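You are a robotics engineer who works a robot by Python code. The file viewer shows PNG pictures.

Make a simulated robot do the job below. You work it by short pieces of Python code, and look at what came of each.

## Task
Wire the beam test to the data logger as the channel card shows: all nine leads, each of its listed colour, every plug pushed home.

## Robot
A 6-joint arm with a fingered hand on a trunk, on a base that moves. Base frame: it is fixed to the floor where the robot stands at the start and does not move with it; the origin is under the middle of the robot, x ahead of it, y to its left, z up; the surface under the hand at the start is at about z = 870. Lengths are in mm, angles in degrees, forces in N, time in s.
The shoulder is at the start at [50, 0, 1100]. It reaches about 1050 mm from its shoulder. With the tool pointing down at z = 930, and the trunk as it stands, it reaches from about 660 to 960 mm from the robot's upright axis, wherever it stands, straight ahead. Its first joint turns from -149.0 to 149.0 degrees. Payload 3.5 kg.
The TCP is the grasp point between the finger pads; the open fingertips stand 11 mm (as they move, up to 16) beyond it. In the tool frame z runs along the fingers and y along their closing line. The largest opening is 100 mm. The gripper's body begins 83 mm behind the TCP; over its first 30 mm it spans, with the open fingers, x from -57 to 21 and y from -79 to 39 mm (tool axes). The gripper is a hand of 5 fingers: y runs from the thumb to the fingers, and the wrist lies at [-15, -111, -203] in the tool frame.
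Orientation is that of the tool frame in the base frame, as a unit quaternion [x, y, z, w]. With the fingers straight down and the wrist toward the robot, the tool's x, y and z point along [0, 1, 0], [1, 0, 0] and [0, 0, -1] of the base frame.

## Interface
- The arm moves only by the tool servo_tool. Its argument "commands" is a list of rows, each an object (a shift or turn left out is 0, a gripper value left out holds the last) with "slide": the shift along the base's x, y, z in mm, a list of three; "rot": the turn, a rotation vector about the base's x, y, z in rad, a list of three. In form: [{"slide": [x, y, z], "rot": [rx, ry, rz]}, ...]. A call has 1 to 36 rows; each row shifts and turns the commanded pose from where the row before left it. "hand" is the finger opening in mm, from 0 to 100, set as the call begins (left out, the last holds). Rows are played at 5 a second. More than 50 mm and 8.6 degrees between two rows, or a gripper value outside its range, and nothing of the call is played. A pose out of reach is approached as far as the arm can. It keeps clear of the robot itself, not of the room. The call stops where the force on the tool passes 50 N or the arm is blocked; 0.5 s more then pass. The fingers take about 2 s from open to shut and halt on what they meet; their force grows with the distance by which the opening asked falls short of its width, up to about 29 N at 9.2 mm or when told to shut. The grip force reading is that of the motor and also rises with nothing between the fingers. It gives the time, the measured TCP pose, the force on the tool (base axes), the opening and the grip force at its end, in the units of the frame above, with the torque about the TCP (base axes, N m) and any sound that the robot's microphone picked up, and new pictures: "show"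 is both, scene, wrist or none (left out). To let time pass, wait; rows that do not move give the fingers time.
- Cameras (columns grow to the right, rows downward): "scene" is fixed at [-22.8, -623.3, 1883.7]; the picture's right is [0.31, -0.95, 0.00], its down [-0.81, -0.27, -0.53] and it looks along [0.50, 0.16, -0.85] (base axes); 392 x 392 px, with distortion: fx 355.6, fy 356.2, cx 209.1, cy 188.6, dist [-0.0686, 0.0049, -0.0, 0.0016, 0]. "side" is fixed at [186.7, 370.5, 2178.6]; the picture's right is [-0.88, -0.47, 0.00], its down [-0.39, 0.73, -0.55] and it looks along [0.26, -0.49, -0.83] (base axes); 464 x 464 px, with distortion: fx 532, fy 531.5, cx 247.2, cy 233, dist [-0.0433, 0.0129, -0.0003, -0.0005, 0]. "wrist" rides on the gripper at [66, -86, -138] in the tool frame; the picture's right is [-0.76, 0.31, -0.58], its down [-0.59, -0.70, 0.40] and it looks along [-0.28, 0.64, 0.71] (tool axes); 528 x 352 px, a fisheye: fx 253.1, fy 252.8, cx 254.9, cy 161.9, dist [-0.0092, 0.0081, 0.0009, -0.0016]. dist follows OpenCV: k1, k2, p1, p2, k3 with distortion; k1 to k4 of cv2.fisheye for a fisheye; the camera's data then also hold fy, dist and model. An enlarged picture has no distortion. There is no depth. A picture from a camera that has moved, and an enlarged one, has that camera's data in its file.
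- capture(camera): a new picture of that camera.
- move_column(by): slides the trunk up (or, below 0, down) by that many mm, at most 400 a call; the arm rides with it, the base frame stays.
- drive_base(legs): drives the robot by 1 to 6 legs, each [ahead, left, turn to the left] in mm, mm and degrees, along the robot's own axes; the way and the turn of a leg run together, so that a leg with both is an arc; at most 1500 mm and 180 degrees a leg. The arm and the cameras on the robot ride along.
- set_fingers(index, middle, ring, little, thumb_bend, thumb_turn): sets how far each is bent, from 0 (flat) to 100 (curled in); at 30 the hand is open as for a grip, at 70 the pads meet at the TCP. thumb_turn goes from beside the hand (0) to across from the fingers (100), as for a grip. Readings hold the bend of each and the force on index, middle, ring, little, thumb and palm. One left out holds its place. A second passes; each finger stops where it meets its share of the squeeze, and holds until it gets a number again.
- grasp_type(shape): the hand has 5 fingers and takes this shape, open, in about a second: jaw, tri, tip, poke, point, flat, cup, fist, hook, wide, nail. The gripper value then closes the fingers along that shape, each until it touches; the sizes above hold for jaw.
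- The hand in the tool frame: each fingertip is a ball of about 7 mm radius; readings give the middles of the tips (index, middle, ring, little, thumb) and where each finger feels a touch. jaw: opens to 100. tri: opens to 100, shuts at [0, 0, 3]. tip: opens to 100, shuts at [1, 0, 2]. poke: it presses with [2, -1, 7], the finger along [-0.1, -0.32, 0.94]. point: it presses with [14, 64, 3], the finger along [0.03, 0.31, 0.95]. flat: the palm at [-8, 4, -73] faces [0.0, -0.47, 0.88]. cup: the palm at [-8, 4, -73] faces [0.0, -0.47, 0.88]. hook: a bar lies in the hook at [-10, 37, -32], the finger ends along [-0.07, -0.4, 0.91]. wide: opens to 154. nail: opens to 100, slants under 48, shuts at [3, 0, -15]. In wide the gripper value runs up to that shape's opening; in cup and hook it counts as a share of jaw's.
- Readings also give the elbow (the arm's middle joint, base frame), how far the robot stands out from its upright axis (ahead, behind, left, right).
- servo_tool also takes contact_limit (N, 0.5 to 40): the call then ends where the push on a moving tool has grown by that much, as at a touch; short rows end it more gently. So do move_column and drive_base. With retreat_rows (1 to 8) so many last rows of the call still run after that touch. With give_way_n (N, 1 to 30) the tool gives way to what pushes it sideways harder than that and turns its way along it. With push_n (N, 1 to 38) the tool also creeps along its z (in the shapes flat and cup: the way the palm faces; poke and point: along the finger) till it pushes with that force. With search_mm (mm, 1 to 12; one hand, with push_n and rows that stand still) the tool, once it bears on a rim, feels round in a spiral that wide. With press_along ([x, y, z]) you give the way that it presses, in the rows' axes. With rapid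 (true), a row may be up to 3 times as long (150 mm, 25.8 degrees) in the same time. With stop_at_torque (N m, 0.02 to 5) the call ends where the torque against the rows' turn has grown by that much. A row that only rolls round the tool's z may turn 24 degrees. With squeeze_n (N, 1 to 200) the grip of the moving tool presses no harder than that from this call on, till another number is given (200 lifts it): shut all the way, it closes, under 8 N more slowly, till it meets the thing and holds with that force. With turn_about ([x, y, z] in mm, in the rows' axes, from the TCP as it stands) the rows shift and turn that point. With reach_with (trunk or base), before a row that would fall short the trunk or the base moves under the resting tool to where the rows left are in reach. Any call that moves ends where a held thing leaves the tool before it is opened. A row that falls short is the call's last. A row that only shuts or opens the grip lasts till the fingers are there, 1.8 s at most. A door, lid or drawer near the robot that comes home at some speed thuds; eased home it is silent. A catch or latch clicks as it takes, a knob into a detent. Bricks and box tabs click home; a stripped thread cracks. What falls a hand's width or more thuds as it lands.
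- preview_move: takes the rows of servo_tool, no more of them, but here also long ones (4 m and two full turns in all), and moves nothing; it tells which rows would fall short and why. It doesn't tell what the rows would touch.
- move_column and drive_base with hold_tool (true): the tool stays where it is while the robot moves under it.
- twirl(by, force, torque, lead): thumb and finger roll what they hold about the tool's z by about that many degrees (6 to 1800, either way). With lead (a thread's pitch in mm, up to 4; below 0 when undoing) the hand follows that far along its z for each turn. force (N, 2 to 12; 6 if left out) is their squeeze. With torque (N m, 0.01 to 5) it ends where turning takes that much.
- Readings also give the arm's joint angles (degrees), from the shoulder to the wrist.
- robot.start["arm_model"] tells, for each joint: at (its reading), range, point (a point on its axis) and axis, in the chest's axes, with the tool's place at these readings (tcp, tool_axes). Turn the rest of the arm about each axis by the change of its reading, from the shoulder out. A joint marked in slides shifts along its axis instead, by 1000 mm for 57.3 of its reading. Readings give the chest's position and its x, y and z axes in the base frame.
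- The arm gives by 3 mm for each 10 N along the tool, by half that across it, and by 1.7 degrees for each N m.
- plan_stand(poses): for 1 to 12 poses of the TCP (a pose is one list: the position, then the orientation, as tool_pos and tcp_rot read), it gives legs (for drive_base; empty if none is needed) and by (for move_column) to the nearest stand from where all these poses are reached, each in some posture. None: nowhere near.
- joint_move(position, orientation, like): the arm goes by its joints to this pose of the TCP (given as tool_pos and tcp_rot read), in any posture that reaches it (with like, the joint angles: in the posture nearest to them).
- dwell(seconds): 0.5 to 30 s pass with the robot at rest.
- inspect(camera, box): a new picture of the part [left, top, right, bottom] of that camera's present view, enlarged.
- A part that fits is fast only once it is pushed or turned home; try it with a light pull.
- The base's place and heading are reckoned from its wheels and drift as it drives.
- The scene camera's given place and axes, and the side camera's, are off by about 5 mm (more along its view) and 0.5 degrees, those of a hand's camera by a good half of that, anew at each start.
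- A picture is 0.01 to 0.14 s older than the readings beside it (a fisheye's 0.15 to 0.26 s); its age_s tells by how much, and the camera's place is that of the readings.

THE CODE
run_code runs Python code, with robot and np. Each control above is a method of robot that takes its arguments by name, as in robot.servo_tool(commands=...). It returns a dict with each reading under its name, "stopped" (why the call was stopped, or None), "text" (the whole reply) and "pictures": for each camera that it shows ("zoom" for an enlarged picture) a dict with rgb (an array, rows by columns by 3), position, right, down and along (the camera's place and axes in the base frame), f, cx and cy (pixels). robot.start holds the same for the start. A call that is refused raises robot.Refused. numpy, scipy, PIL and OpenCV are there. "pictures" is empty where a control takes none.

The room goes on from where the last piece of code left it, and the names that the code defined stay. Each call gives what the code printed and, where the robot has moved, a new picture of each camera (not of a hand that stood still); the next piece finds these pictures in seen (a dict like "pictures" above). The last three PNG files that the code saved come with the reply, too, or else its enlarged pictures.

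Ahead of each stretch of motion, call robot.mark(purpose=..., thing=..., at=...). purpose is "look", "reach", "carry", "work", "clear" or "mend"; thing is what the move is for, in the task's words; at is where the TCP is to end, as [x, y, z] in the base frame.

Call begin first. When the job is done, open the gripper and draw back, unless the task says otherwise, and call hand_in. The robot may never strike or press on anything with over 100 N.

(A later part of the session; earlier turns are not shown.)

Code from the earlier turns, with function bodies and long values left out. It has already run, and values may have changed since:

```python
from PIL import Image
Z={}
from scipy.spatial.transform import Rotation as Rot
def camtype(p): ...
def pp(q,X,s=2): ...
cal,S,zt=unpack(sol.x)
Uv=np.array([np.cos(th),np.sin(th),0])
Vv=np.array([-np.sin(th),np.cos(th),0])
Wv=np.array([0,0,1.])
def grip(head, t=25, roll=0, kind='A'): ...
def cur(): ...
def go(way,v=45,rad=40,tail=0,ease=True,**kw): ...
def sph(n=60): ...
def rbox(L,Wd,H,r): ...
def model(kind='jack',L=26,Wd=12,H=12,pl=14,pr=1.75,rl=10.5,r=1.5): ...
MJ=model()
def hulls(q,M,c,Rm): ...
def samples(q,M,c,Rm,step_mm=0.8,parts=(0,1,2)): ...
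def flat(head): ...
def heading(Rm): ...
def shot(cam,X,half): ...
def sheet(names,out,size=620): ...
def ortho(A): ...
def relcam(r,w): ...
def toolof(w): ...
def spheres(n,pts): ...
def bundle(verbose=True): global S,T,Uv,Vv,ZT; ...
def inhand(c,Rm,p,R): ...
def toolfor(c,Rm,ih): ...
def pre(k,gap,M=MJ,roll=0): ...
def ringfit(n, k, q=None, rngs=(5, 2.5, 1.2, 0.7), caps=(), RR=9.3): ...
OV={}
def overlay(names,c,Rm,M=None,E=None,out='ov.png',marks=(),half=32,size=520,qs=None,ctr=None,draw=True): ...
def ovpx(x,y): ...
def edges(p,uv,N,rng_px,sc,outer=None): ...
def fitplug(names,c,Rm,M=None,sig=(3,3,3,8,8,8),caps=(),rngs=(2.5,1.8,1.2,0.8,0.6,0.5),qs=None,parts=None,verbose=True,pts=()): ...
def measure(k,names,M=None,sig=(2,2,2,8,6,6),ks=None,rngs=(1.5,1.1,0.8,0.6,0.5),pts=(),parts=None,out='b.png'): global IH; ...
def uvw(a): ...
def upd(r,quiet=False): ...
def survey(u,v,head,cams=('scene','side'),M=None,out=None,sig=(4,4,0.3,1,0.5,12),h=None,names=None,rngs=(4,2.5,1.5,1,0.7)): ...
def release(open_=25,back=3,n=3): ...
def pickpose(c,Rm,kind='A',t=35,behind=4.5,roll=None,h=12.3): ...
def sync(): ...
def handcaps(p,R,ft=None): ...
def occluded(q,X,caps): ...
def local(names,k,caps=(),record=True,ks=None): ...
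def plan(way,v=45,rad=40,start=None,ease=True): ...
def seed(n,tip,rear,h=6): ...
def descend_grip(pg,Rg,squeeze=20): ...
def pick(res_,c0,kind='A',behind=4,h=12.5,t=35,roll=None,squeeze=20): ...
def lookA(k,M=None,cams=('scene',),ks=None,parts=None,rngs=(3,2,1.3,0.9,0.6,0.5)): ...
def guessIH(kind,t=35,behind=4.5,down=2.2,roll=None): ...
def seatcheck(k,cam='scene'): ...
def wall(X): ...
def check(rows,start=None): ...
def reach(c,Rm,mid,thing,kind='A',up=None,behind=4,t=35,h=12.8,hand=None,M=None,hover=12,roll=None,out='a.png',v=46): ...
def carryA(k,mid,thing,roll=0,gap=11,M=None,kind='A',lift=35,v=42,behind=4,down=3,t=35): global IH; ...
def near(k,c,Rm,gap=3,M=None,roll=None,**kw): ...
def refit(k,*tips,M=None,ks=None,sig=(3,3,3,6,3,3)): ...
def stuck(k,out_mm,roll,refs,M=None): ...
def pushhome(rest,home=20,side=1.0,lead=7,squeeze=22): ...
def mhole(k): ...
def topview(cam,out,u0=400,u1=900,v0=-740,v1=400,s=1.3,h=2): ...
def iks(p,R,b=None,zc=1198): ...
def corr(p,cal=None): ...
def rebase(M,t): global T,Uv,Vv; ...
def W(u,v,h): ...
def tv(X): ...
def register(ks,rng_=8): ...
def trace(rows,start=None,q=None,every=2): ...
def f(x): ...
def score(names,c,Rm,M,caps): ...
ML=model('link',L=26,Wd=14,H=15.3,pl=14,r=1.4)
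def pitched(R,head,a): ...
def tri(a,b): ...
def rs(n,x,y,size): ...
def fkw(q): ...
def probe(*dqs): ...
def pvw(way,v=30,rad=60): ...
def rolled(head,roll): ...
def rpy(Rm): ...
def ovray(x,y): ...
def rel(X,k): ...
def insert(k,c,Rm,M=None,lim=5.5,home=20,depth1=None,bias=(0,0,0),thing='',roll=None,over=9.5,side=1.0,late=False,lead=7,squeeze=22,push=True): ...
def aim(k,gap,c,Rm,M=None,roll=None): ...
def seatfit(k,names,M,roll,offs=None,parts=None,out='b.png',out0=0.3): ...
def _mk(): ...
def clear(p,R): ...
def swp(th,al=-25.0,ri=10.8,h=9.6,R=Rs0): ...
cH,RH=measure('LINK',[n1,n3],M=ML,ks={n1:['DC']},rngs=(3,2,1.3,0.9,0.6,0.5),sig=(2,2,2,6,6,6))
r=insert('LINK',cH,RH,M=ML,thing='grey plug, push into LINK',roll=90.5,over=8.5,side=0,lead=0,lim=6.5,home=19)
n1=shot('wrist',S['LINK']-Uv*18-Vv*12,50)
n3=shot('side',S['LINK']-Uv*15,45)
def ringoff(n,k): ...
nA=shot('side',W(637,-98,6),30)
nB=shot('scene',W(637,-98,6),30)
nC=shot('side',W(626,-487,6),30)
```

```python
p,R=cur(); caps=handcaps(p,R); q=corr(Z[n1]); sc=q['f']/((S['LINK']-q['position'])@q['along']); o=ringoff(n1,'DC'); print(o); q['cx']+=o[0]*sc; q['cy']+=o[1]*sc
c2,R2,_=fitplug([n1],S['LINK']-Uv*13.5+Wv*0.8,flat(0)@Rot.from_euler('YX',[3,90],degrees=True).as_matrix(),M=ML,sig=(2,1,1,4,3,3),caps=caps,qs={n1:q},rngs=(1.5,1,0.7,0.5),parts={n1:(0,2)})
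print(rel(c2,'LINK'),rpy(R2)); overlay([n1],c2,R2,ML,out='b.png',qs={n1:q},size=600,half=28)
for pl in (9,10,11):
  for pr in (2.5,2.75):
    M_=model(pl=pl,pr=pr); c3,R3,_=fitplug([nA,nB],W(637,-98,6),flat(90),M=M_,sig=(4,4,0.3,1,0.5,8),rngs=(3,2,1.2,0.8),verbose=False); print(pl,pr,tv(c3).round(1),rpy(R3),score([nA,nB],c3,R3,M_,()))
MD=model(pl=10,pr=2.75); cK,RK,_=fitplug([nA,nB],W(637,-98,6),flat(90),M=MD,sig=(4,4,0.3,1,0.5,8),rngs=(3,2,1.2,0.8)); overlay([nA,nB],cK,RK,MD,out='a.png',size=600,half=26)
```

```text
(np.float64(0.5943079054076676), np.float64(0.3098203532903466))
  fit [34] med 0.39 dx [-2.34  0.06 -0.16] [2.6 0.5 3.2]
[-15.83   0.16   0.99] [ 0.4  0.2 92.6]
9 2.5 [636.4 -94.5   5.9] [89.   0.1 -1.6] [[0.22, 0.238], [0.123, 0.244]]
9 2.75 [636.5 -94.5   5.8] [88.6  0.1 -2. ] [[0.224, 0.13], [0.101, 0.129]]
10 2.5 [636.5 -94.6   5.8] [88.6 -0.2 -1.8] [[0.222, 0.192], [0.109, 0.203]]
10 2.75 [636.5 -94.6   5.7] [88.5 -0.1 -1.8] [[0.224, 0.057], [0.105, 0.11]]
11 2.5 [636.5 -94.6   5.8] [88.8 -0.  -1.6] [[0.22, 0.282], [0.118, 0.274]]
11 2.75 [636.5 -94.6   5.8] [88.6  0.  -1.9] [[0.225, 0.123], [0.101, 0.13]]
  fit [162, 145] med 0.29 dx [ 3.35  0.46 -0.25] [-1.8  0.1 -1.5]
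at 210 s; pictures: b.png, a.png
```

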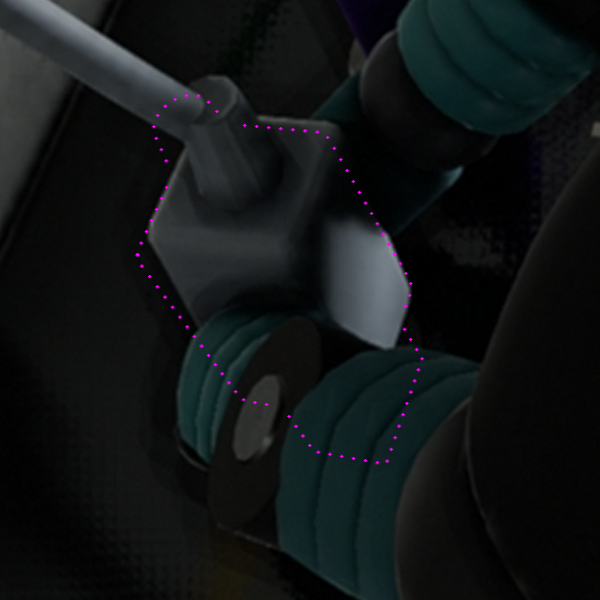

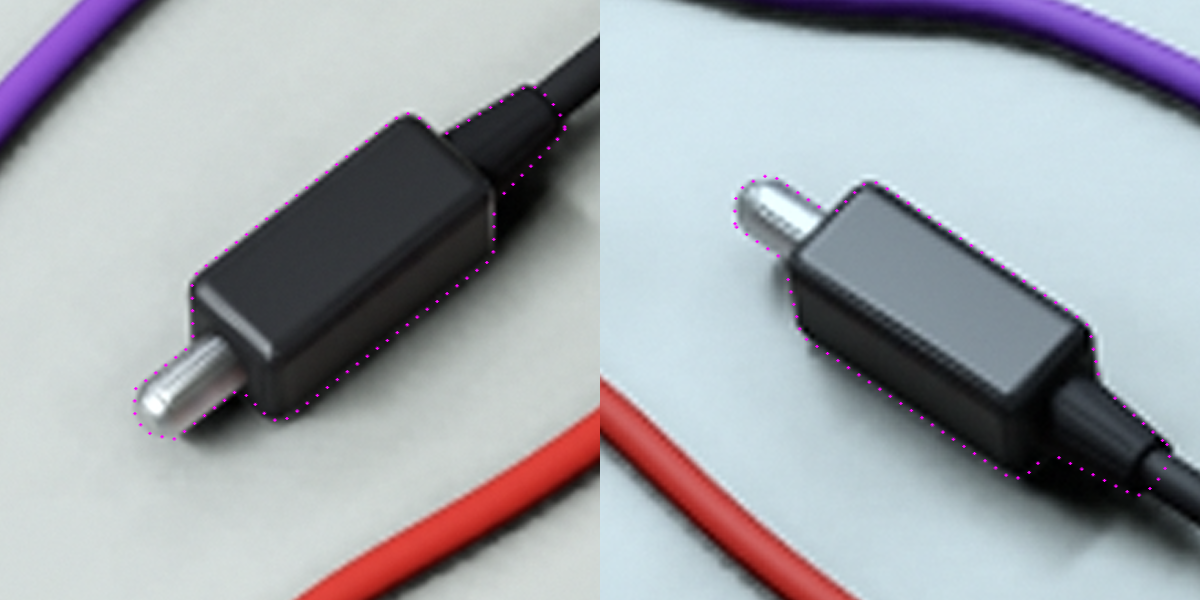

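```python
OV['names']=[n1]; 
overlay([n1],c2,R2,ML,out='b.png',qs={n1:q},size=600,half=28,draw=False)
e=0.45; L2,W2,H2=13-e,7-e,7.65-e
P_=[((150,238),(-L2,-W2,H2)),((338,124),(-L2,W2,-H2)),((298,243),(-L2,W2,H2)),((408,284),(L2,W2,-H2)),((389,346),(L2,W2,H2)),((213,96),(-23.5,0,0))]
pts_=[(ovpx(*u),X,0.3) for u,X in P_]
for s_ in (0.4,2):
    c4,R4,_=fitplug([n1],S['LINK']-Uv*13.5,rolled(0,90),M=ML,sig=(3,s_,s_,5,4,4),qs={n1:q},rngs=(),pts=pts_); print(rel(c4,'LINK'),rpy(R4),rel(c4+R4[:,0]*13,'LINK'),inhand(c4,R4,p,R)[0])
overlay([n1],c4,R4,ML,out='b.png',qs={n1:q},size=600,half=28)
```

```text
[-16.25   2.17   1.4 ] [ 0.2 -2.9 84.9] [-3.27  2.2   0.75] [5.26 2.23 2.64]
[-10.71   5.76  -1.48] [-0.2 -1.2 86.5] [ 2.28  5.72 -1.74] [2.57 6.18 8.03]
at 210 s; pictures: b.png
```

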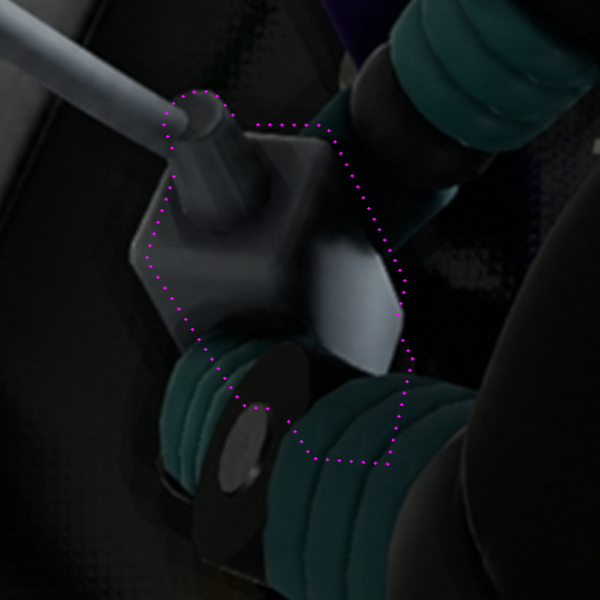

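```python
for (n_,u),X,_ in pts_: print(u.round(1),pp(q,c4+R4@np.array(X),1).round(1))
overlay([n1],S['LINK']-Uv*13.5,rolled(0,90),ML,out='b.png',qs={n1:q},size=900,half=24,ctr=S['LINK']-Uv*20)
im=np.array(Image.open('b.png')); Image.fromarray(np.clip((im/255.)**0.6*330,0,255).astype(np.uint8)).save('b.png')
```

```text
[249.4 180.2] [254.9 179.9]
[325.8 133.9] [324.8 127.9]
[309.5 182.3] [309.1 181.7]
[354.2 198.9] [355.4 188.4]
[346.5 224.1] [342.7 240.1]
[275.  122.5] [273.2 124. ]
at 210 s; pictures: b.png
```

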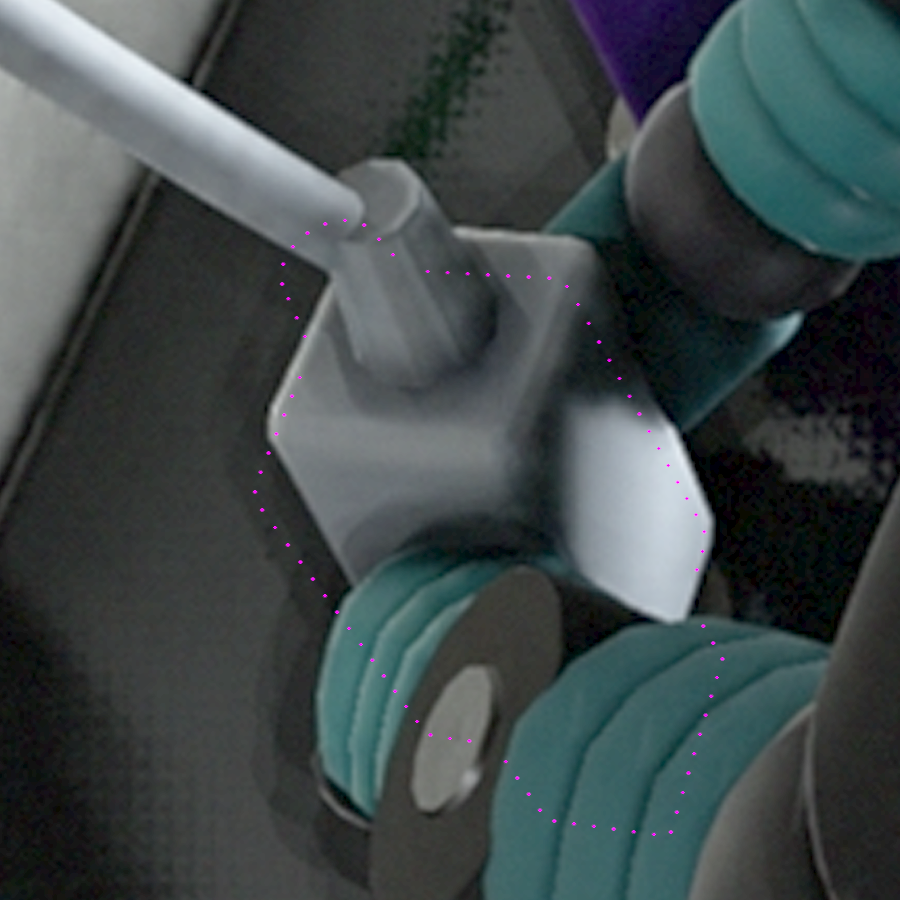

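```python
r=release(25,back=4)
resK=reach(cK,RK,[(W(715,-330,125),grip(-40,5,0,'B'))],'black lead, left plug',kind='A',up=Wv*45-Uv*18,M=MD,hand=24,h=12.8)
nA=shot('side',S['LINK']-Uv*15,45); nB=shot('scene',S['LINK']-Uv*15,45); nC=shot('side',S['HLINK']-Uv*15,45); nD=shot('scene',S['HLINK']-Uv*15,45)
_=seatfit('LINK',[nA,nB],ML,90,offs=[(0.04,0.11),(0.08,0.1)],out='b.png'); _=seatfit('HLINK',[nC,nD],ML,90,offs=[(-0.08,0.2),(0.08,0.1)],out='c.png')
```

```text
t 211.5 stop  uvh [ 828.5 -471.3   49.9] F [-1.1 -2.   0.1] open 29.9 grip 0.1 ff [1.6, 0.1, 0.0, 0.0, 0.0, 0.0] q [32.0, 82.0, 14.0, 49.0, -64.0, -128.0] chest 1199.1
   check margin (13.6, 16, [1.0, 80.0, 4.0, 25.0, -38.0, 16.0]) clear (19.0, 0, 3)
t 216.0 stop  uvh [637.5 -99.5  24.6] F [-0.3 -0.6  0. ] open 22.8 grip 0.0 ff [0.0, 0.0, 0.0, 0.0, 0.1, 0.0] q [-0.0, 75.0, 4.0, 26.0, -33.0, 16.0] chest 1197.8
   err [ 1.7  1.6 -0.2] [-0.26 -0.05  0.22]
   cam-read [-1.1 -0.4  1.2]
  fit [119] med 0.33 dx [ 0.56 -0.11 -0.13] [-0.8  0.2 -0.4]
plug [636.7 -94.1   5.9] [88.1 -0.2 -0.8]
  fit [128, 129] med 0.23 dx [-0.81  0.22 -0.7 ] [ 1.5 -1.4 -0.5]
LINK gap 1.11 [-14.11   0.7    0.22] [-1.4 -0.5 91.4]
  fit [131, 121] med 0.25 dx [-0.48 -0.18 -0.01] [ 1.4 -0.6 -0. ]
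HLINK gap 0.78 [-13.78   0.01  -0.18] [-0.6 -0.  91.4]
at 216 s; pictures: scene, wrist, side, a.png, b.png, c.png
```

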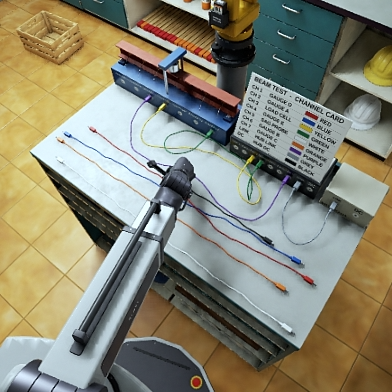

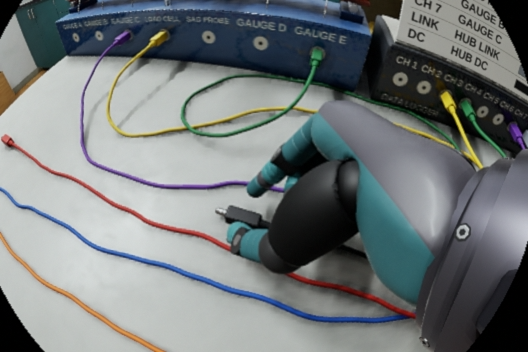

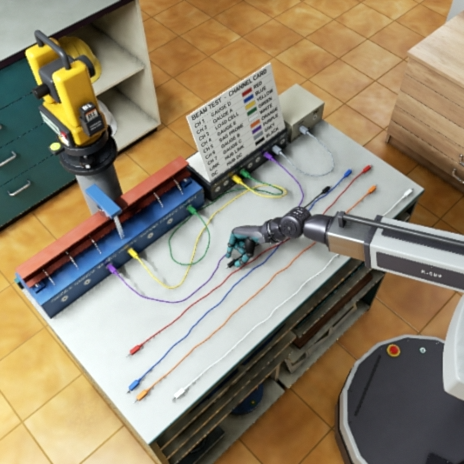

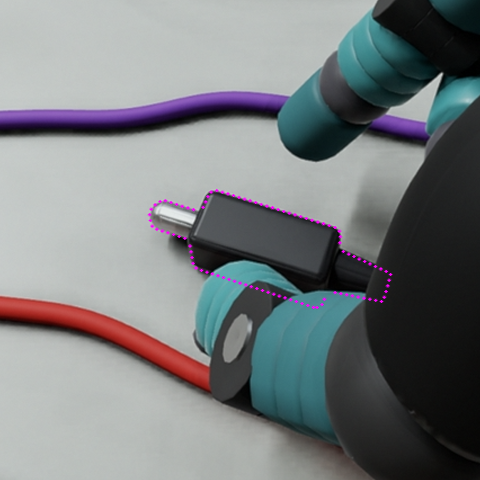

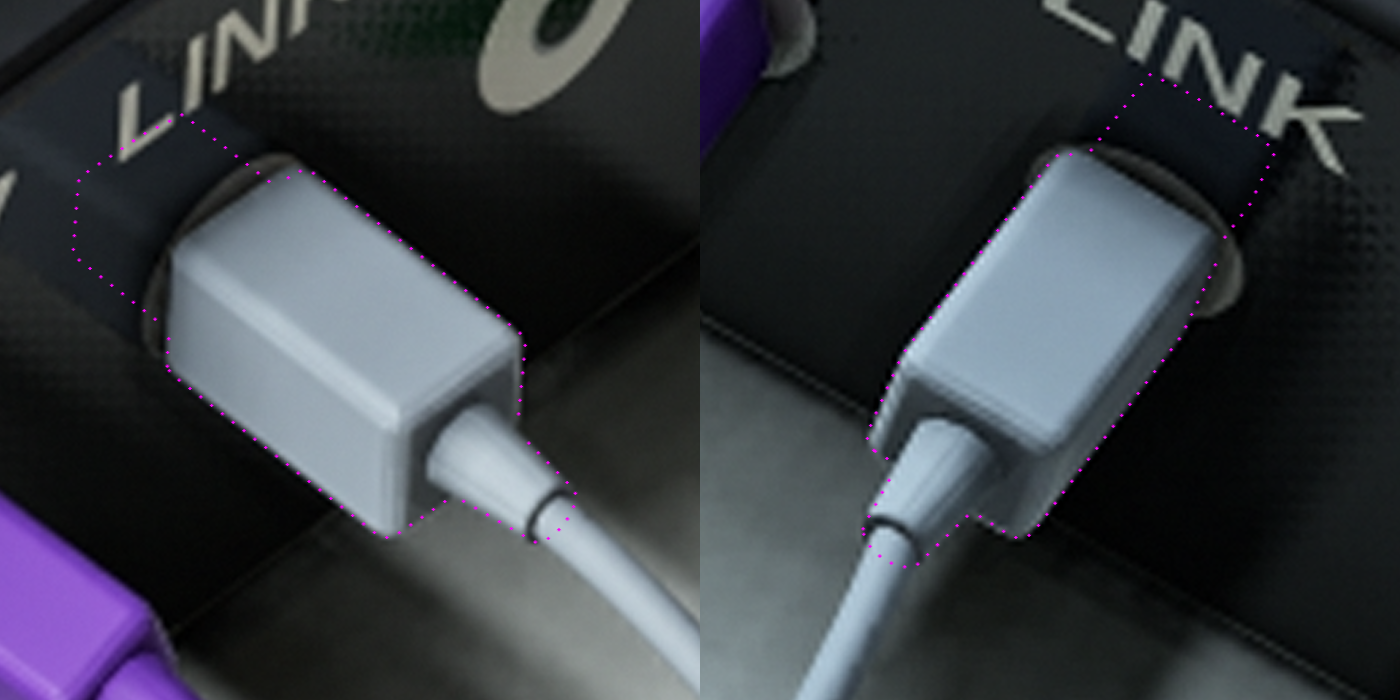

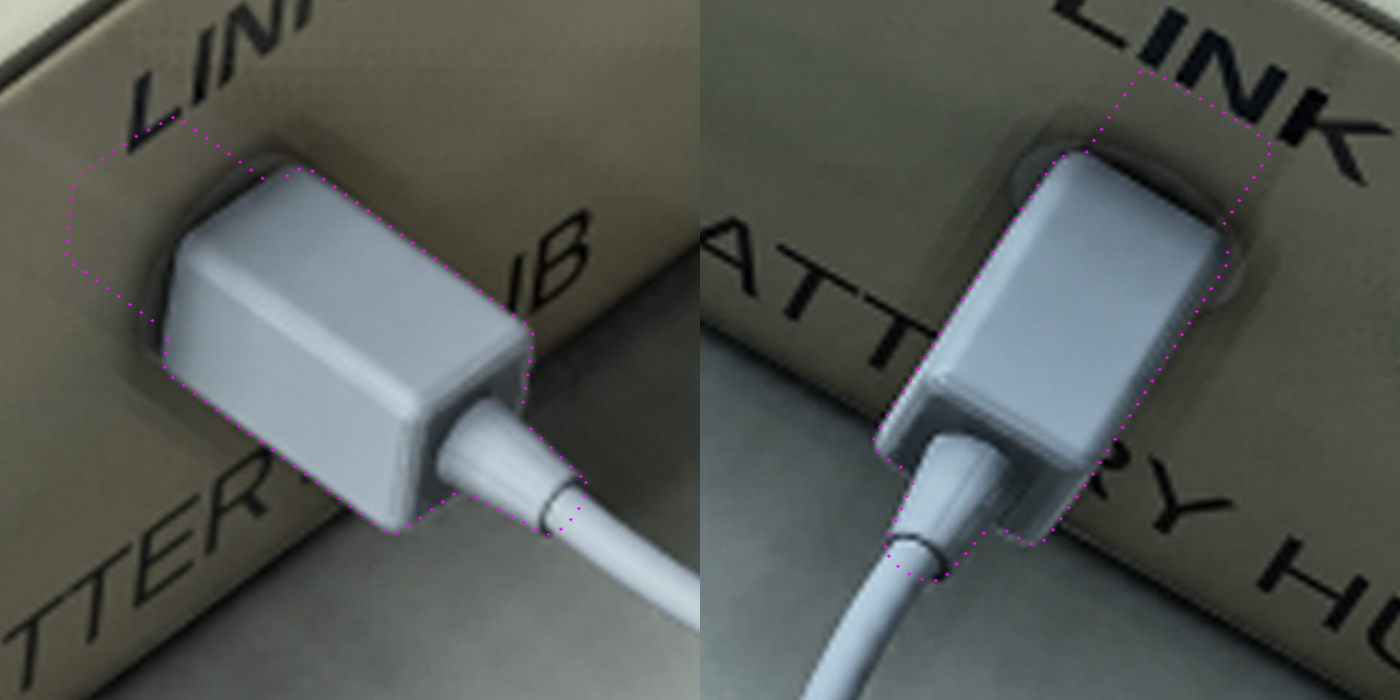

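```python
for k in ('CH7','CH4','CH3','E','LOAD','C'):
    nA=shot('side',S[k]-Uv*15,45); nB=shot('scene',S[k]-Uv*15,45)
    o=[ringoff(shot(cm,S[kk],25),kk) for cm in ('side','scene') for kk in [{'CH7':'CH6','CH4':'CH5','CH3':'CH2','E':'D','LOAD':'SAG','C':'B'}[k]]]
    _=seatfit(k,[nA,nB],MJ,0,offs=o,out='b.png' if k=='CH7' else 'c.png')
pg,Rg=pickpose(cK,RK,'A',behind=4,h=12.5)
way=[(pg+[0,0,30],Rg),(W(645,-190,230),grip(70,30,0,'A')),(W(665,-410,405),grip(35,30,0,'A')),(W(820,-520,408),grip(0,30,0,'A'))]
rows=plan(way,36,70,start=(pg,Rg)); _=trace(rows,(pg,Rg),every=3); print(len(rows))
```

```text
fit [136, 133] med 0.28 dx [-0.24  0.15  0.16] [-21.4  -0.3   0.4]
CH7 gap 0.54 [-13.54   0.15   0.16] [  0.4   0.3 -21.4]
  fit [138, 125] med 0.29 dx [-0.22  0.02  0.07] [ 8.5 -0.3 -0.1]
CH4 gap 0.52 [-13.52   0.02   0.07] [-0.2  0.3  8.5]
  fit [128, 119] med 0.31 dx [-0.44  0.02 -0.13] [ 8.6 -0.2 -0.2]
CH3 gap 0.74 [-13.74   0.02  -0.13] [-0.2  0.2  8.6]
  fit [136, 134] med 0.32 dx [-0.3   0.01 -0.13] [ 2.5 -0.9  0.1]
E gap 0.6 [-13.6    0.01  -0.13] [0.1 0.9 2.5]
  fit [135, 140] med 0.29 dx [-0.73 -0.04 -0.2 ] [-4.6 -0.8  0.4]
LOAD gap 1.03 [-14.03  -0.04  -0.2 ] [ 0.4  0.8 -4.6]
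  fit [134, 140] med 0.26 dx [-0.25 -0.1  -0.04] [ 0.5 -0.6  0.8]
C gap 0.55 [-13.55  -0.1   -0.04] [0.8 0.7 0.5]
0 [ 636. -101.   21.] [-0.9, 75.1, 4.4, 25.9, -32.6, 16.3] 15.4
3 [ 639. -129.  101.] [-0.0, 83.4, 2.7, 14.2, -38.5, 29.5] 9.6
6 [ 644. -177.  197.] [1.4, 94.2, 1.6, 1.4, -48.0, 43.2] 5.4
9 [ 650. -248.  276.] [5.3, 103.4, 1.3, -6.8, -57.6, 53.0] 4.6
12 [ 658. -331.  342.] [10.8, 110.7, 2.1, -12.4, -66.1, 59.9] 7.2
15 [ 684. -415.  398.] [15.8, 115.1, 4.7, -19.6, -73.0, 68.7] 16.4
18 [ 760. -478.  407.] [17.5, 112.3, 9.9, -30.5, -76.9, 84.3] 25.7
21 [ 813. -515.  408.] [18.4, 110.2, 13.7, -36.3, -80.8, 94.1] 18.4
23 [ 820. -520.  408.] [18.6, 109.9, 14.3, -37.1, -81.4, 95.4] 16.4
24
at 216 s; pictures: b.png, c.png
```

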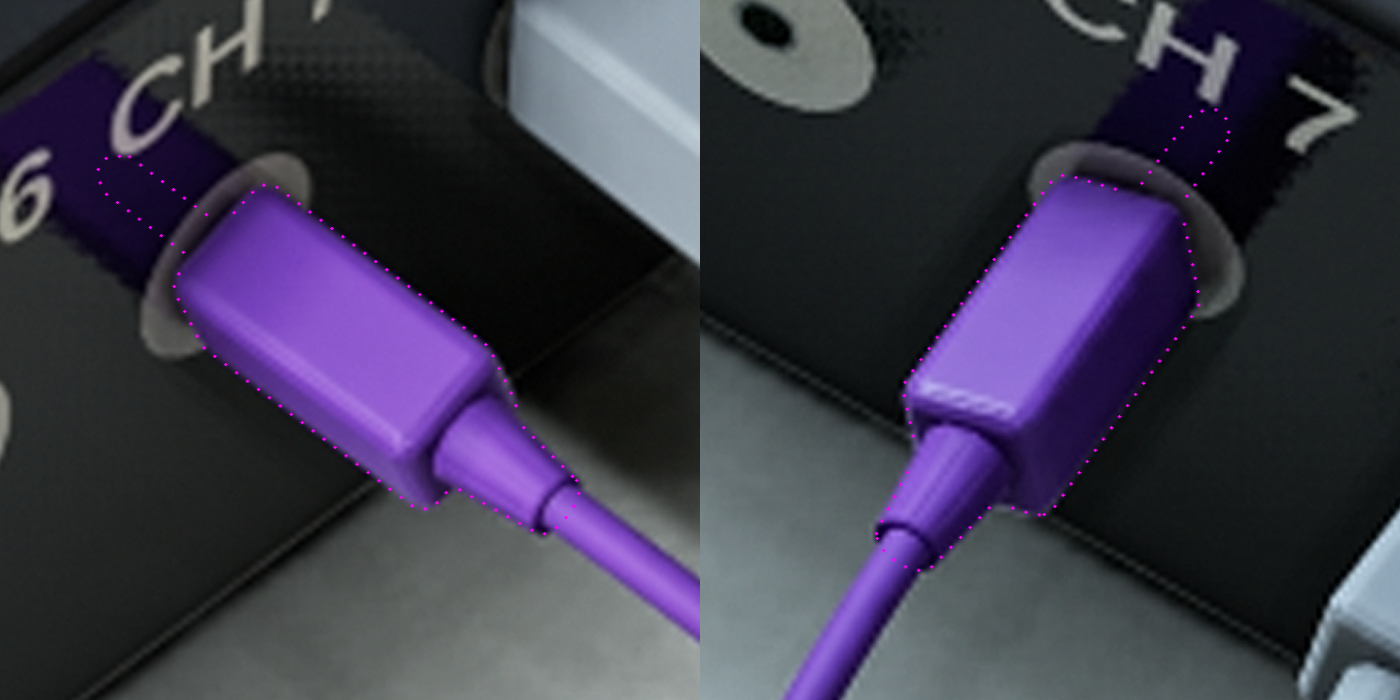

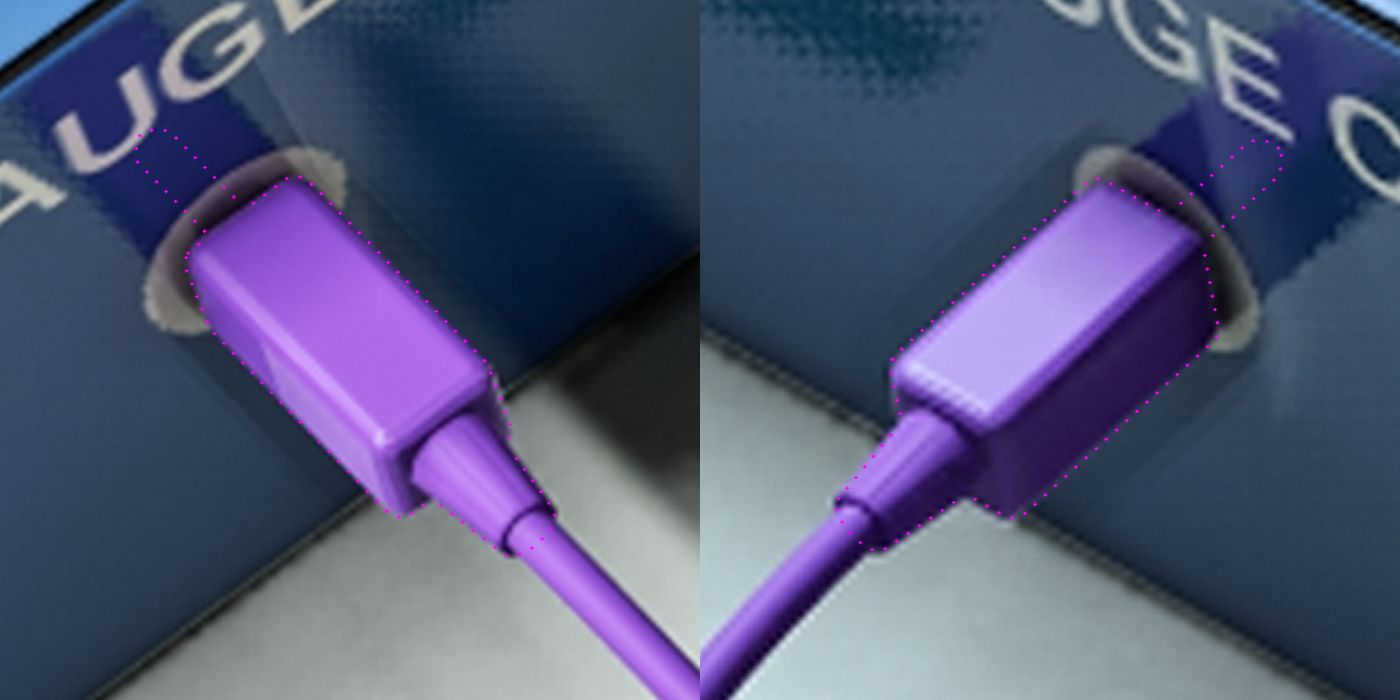

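```python
ok=pick(resK,cK,'A',behind=4,h=12.5,squeeze=20); print(ok)
if ok:
    p,R=cur()
    way=[(p+[0,0,30],R),(W(648,-200,225),grip(70,30,0,'A')),(W(660,-440,412),grip(35,30,0,'A')),(W(705,-525,418),grip(15,30,0,'A')),(W(815,-528,416),grip(0,30,0,'A'))]
    m,cl=check(plan(way,34,60))
    if m>1 and cl>3 and pvw(way,34,60):
        robot.mark(purpose='carry',thing='black lead, left plug, to HUB DC',at=(S['HDC']-Uv*38).tolist())
        r=go(way,v=34,rad=60,tail=1); print(r['fingertips'][0],r['fingertips'][4]); sync()
        n1=shot('scene',W(770,-525,40),130); n2=shot('side',W(770,-525,40),130); sheet([n1,n2],'a.png',700)
```

```text
t 217.0 stop  uvh [ 635.6 -102.2   13.7] F [ 1.1 -0.6 -0.1] open 22.8 grip 0.1 ff [0.0, 0.1, 0.0, 0.1, 0.1, 0.0] q [-0.0, 74.0, 4.0, 27.0, -32.0, 16.0] chest 1197.8
   err [-0.2 -1.4  0.6] [0.07 0.28 0.21]
t 218.5 stop  uvh [ 635.6 -102.1   13.7] F [0.4 0.1 0.2] open 9.1 grip 19.5 ff [12.6, 0.1, 0.0, 0.0, 12.5, 0.0] q [-0.0, 74.0, 4.0, 27.0, -32.0, 16.0] chest 1197.7
[[1.1, 10.0, 3.1], None, None, None, [1.0, -1.8, 3.0]] [0.4, 13.8, 2.8] [0.0, -7.5, 3.5]
True
   check margin (4.1, 10, [7.0, 103.0, 1.0, -5.0, -57.0, 51.0]) clear (26.5, 0, 3)
   preview: every row is in reach
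t 224.2 stop  uvh [ 815.7 -526.4  417. ] F [ 0.4  0.2 -0.5] open 8.2 grip 19.9 ff [18.0, 0.0, 0.0, 0.0, 18.1, 0.1] q [20.0, 111.0, 14.0, -37.0, -82.0, 95.0] chest 1197.2
   err [0.7 1.6 1. ] [ 0.01 -0.04 -0.4 ]
[0.6, 12.8, 2.4] [0.9, -7.1, 2.0]
   cam-read [-0.5 -0.7  0.3]
at 227 s; pictures: scene, wrist, side, a.png
```

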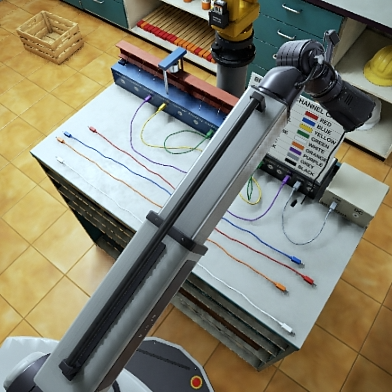

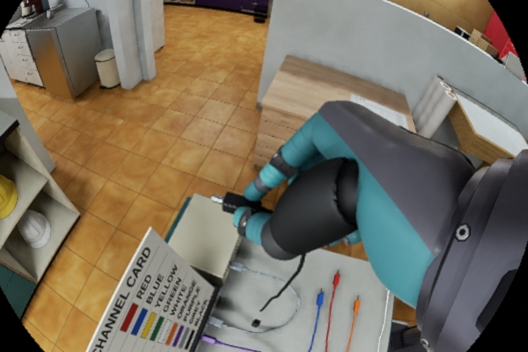

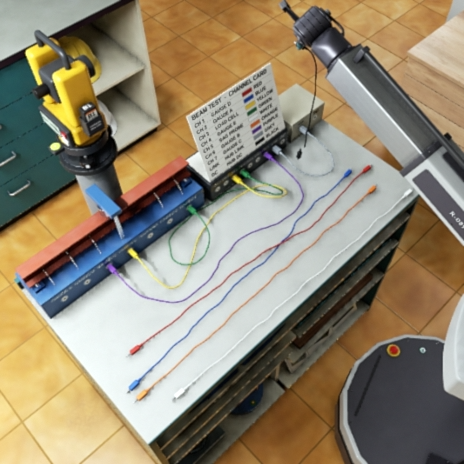

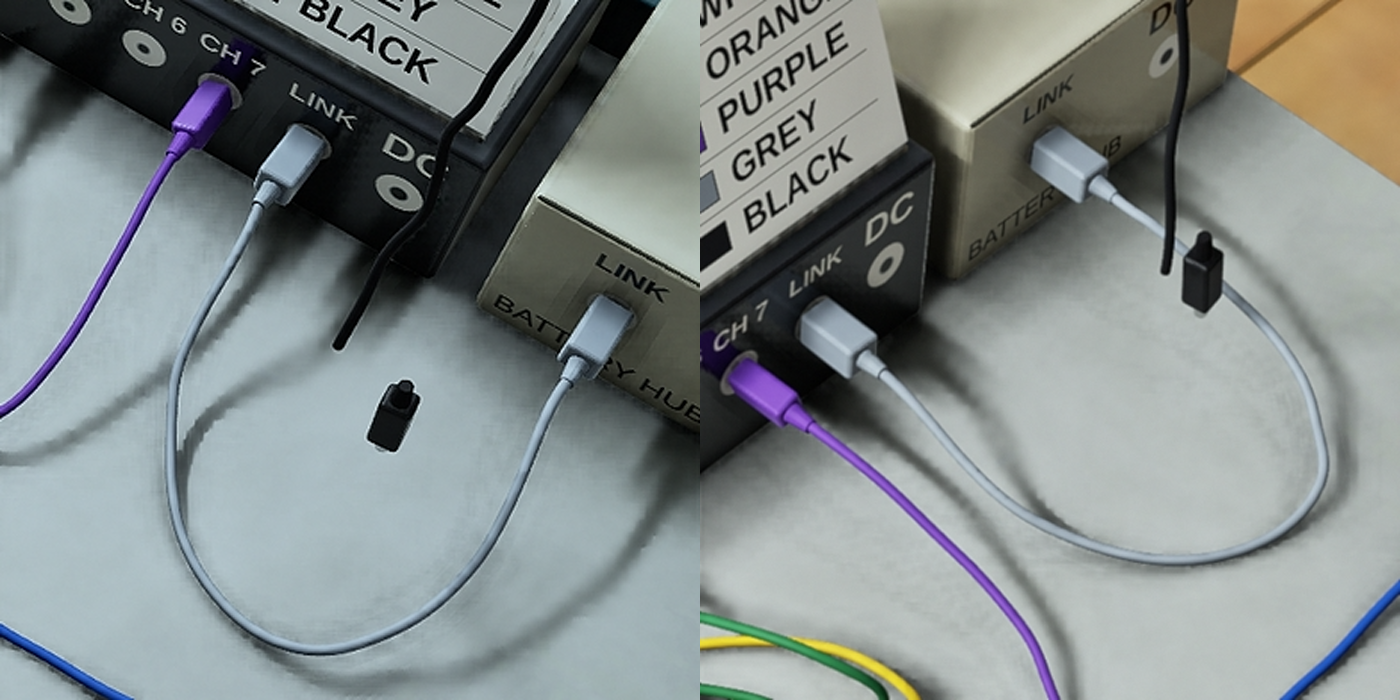

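```python
ns=[shot('scene',W(745,-530,50),90) for i in range(3)]; sheet(ns,'a.png',520)
ns2=[shot('side',W(745,-530,50),90) for i in range(3)]; sheet(ns2,'b.png',520)
print([Z[n].get('age_s') for n in ns+ns2])
```

```text
[0.117, 0.101, 0.116, 0.112, 0.099, 0.127]
at 237 s; pictures: a.png, b.png
```

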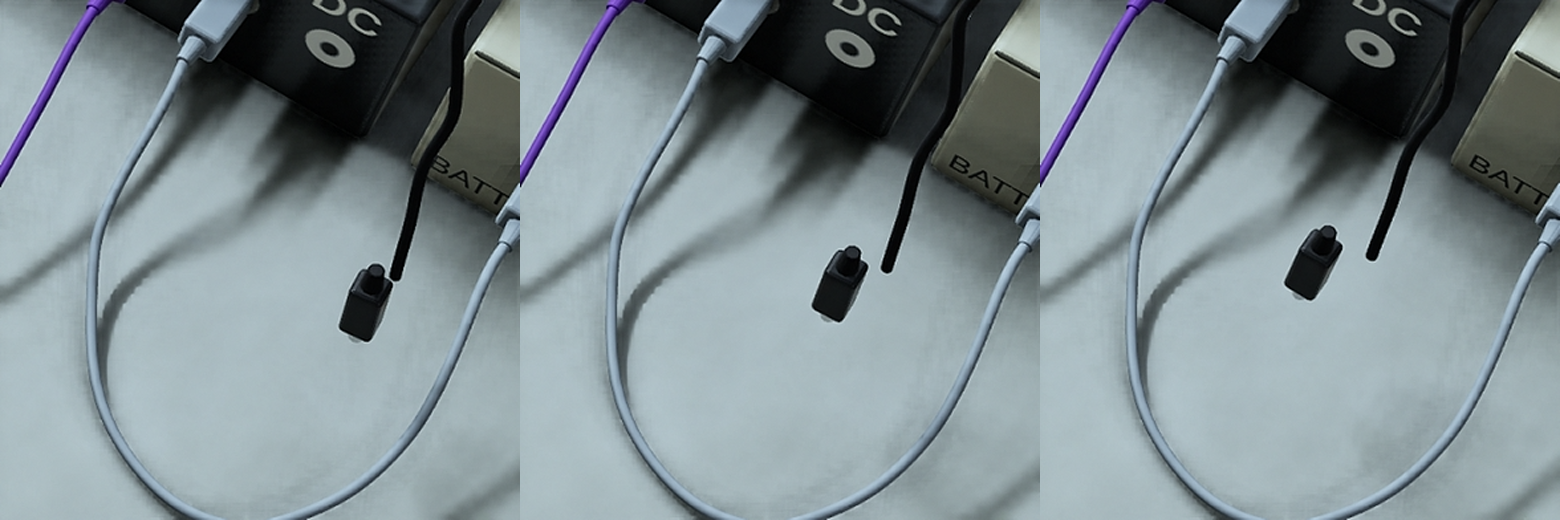

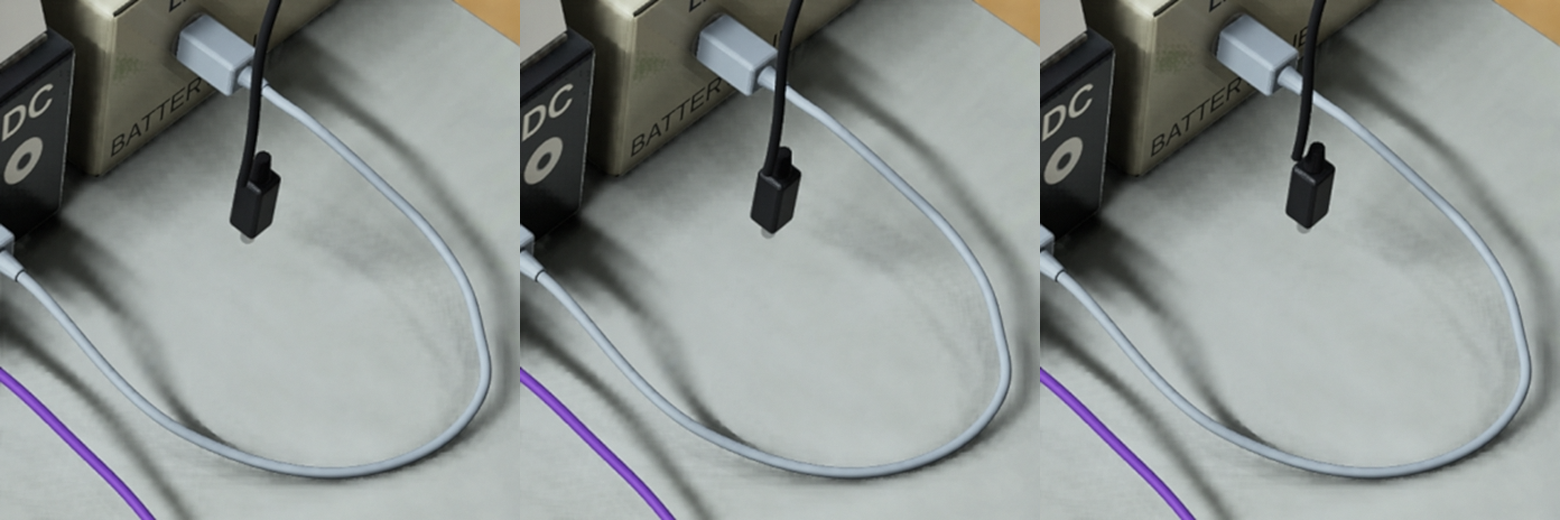

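```python
p,R=cur()
way=[(W(848,-526,380),grip(0,31,0,'A')),(W(838,-529,357),grip(0,32,0,'A')),(W(790,-540,320),grip(0,33,0,'A')),(W(730,-585,225),grip(0,35,-5,'A'))]
m,cl=check(plan(way,22,25))
if m>1 and cl>3:
    r=go(way,v=22,rad=25,tail=1); print(r['fingertips'][0],r['fingertips'][4]); sync()
    n1=shot('scene',W(750,-540,30),140); n2=shot('side',W(750,-540,30),140); n3=shot('wrist',W(750,-540,10),110); sheet([n1,n2,n3],'a.png',560)
```

```text
check margin (14.5, 2, [19.0, 108.0, 15.0, -37.0, -79.0, 97.0]) clear (158.8, 12, 3)
t 243.4 stop  uvh [ 729.6 -584.6  223. ] F [-0.1  1.2 -1. ] open 6.0 grip 20.3 ff [18.6, 0.0, 0.0, 0.1, 18.6, 0.0] q [24.0, 94.0, 6.0, -43.0, -61.0, 104.0] chest 1197.2
   err [-0.4  0.4 -2. ] [ 0.4  -0.12  0.2 ]
[0.6, 12.8, 2.4] [1.1, -7.9, 2.9]
   cam-read [-1.1  2.3 -0.6]
at 243 s; pictures: scene, wrist, side, a.png
```

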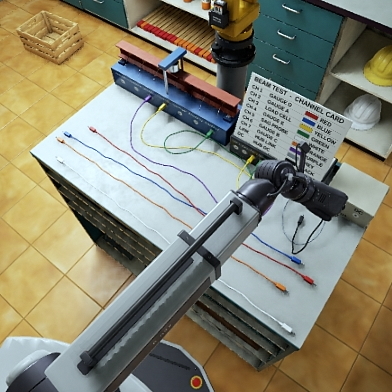

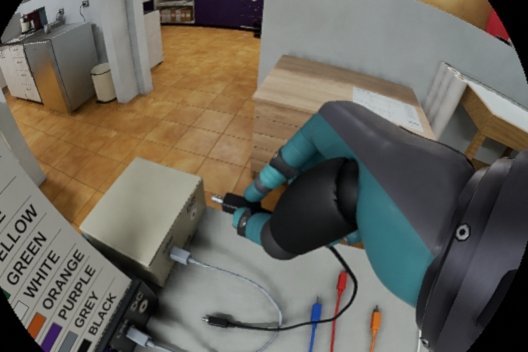

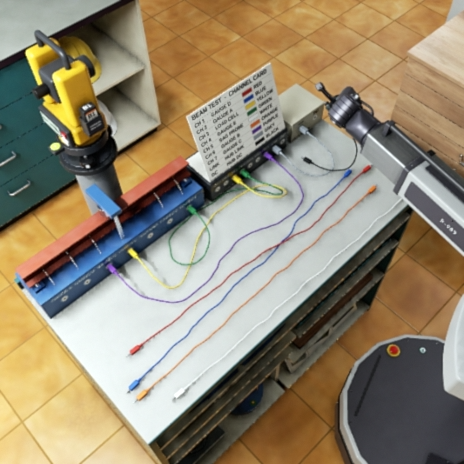

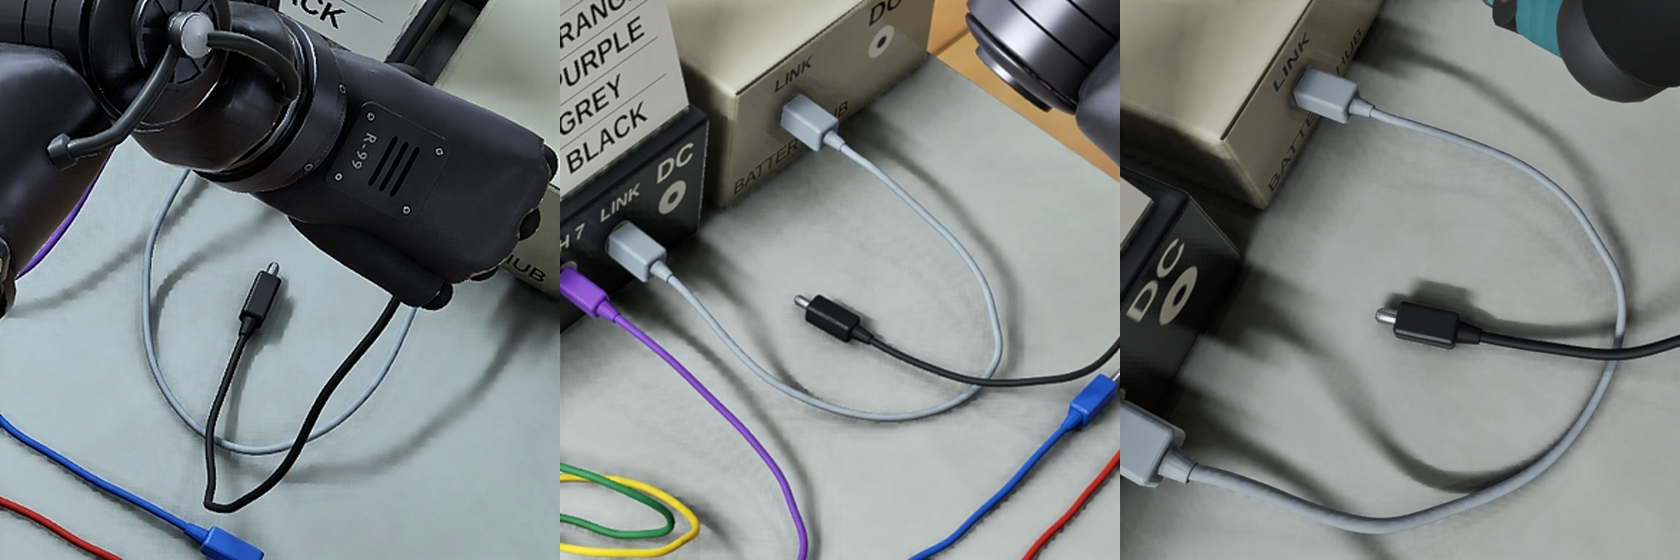

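```python
p,R=cur(); IH=guessIH('A',t=35,behind=4,down=3)
n1=shot('wrist',p+R@IH[0],40); cH,RH,_=fitplug([n1],p+R@IH[0],R@IH[1],M=MD,sig=(2,2,2,6,6,6),rngs=(3,2,1.2,0.8,0.6),caps=handcaps(p,R)); IH=inhand(cH,RH,p,R); print(IH[0],rpy(RH))
pe,Re=pre('HDC',10,M=MD,roll=-20)
way=[(W(745,-645,125),grip(0,35,-12,'A')),(pe-Uv*20+[0,0,10],Re),(pe,Re)]
m,cl=check(plan(way+[(pe+Uv*24,Re)],36,50))
if m>1 and cl>3:
    r=go(way,v=36,rad=50,tail=1); print(r['fingertips'][0],r['fingertips'][4]); sync()
    cH,RH=lookA('HDC',M=MD)
```

```text
fit [101] med 0.26 dx [1.31 0.8  0.65] [-6.9  0.6 -0.9]
[3.84 1.78 7.65] [ -0.8  -0.4 -14.6]
   check margin (21.1, 0, [24.0, 93.0, 6.0, -44.0, -60.0, 105.0]) clear (23.0, 10, 4)
t 245.9 stop  uvh [ 802.4 -668.    49.1] F [-0.2  0.7 -0.6] open 6.0 grip 20.4 ff [18.5, 0.0, 0.1, 0.1, 18.5, 0.1] q [30.0, 78.0, 12.0, -57.0, -46.0, 117.0] chest 1197.2
   err [ 2.7 -2.9 -0.1] [-0.5   0.03 -0.25]
[0.6, 12.8, 2.4] [1.1, -7.9, 2.9]
   cam-read [-0.2  0.3  2.9]
  ring wr230 HDC [-2.06 -0.41] dr 0.48 72 1.26
  ring sc231 HDC [0.07 0.25] dr 0.31 72 0.09
  fit [89, 11] med 0.18 dx [-1.96 -0.13  0.29] [-1.5 -3.5  1.8]
tip - socket [-9.51 -1.56  4.15] yaw/pitch/roll [  2.7   2.6 -21.9] in hand [2.4 1.8 6.3] [21.8  1.3 18.6]
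at 246 s; pictures: scene, wrist, side, b.png
```

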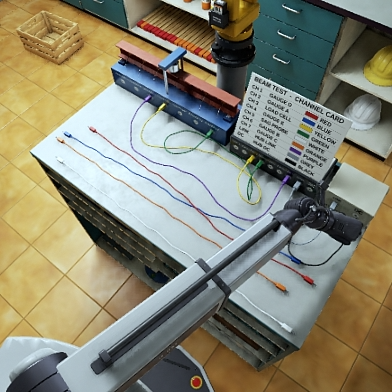

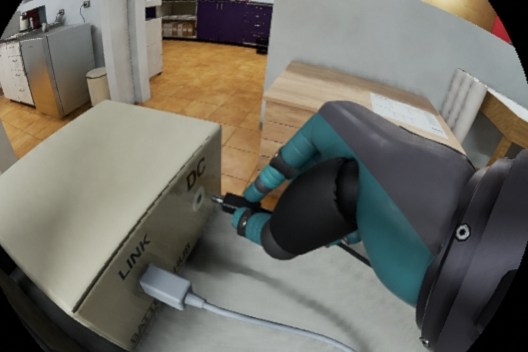

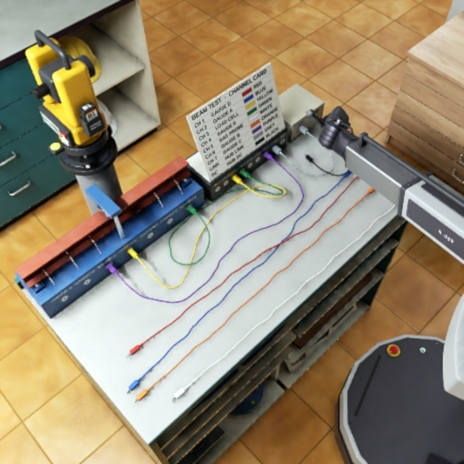

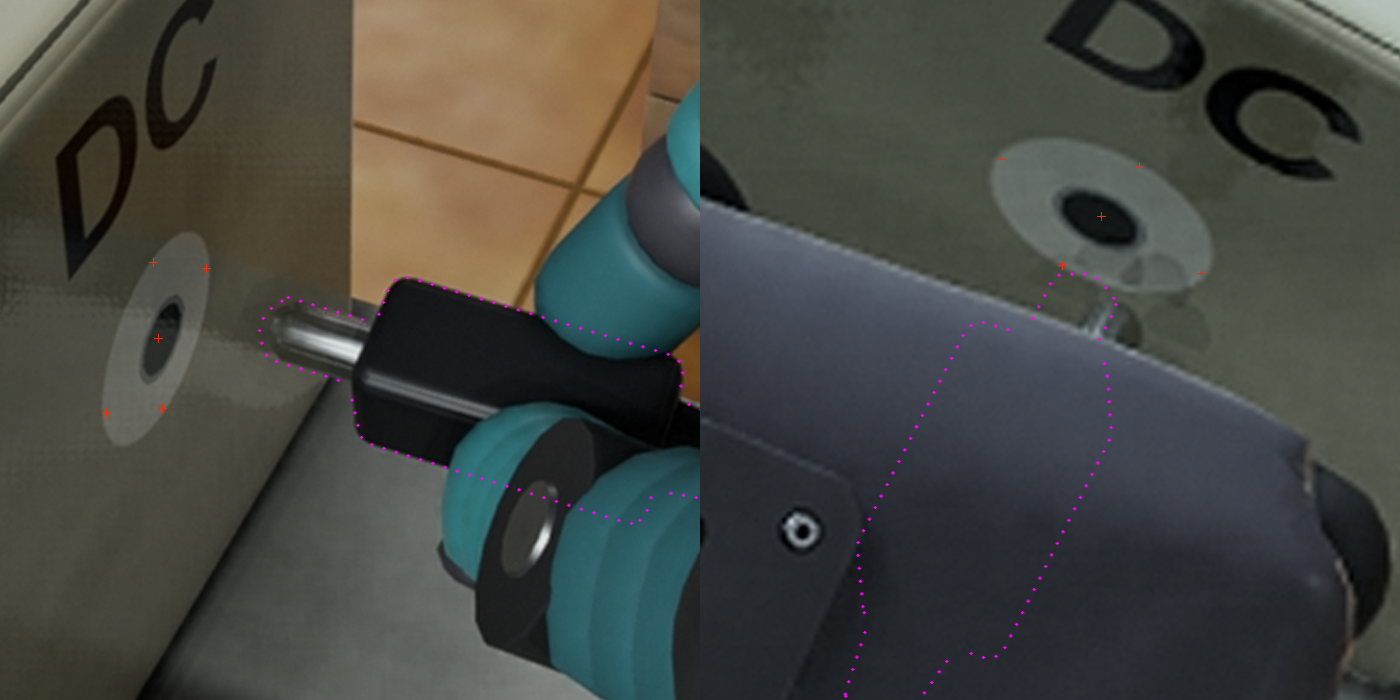

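```python
ns=list(OV['names']); pts_=[(ovpx(299,333),[MD['tip']-2.75,0,0],0.2),(ovpx(1111,329),[MD['tip']-2.75,0,0],0.15)]
cH,RH=measure('HDC',ns,M=MD,pts=pts_,sig=(3,3,3,6,3,3),rngs=(0.9,0.7,0.5),parts={ns[1]:(1,)})
n3=shot('side',S['HDC']-Uv*15,50); n4=shot('wrist',S['HDC']-Uv*8,22); sheet([n3,n4],'a.png',700)
```

```text
ring wr230 HDC [-2.06 -0.41] dr 0.48 72 1.26
  ring sc231 HDC [0.07 0.25] dr 0.31 72 0.09
  fit [81, 8] med 0.3 dx [ 1.29 -1.98 -5.38] [ 2.9 -1.9  0.6]
tip - socket [-7.9  -4.85  0.59] yaw/pitch/roll [  3.9   4.2 -19.1] in hand [ 1.   4.8 11.1] [20.8  3.9 22.8]
at 246 s; pictures: b.png, a.png
```

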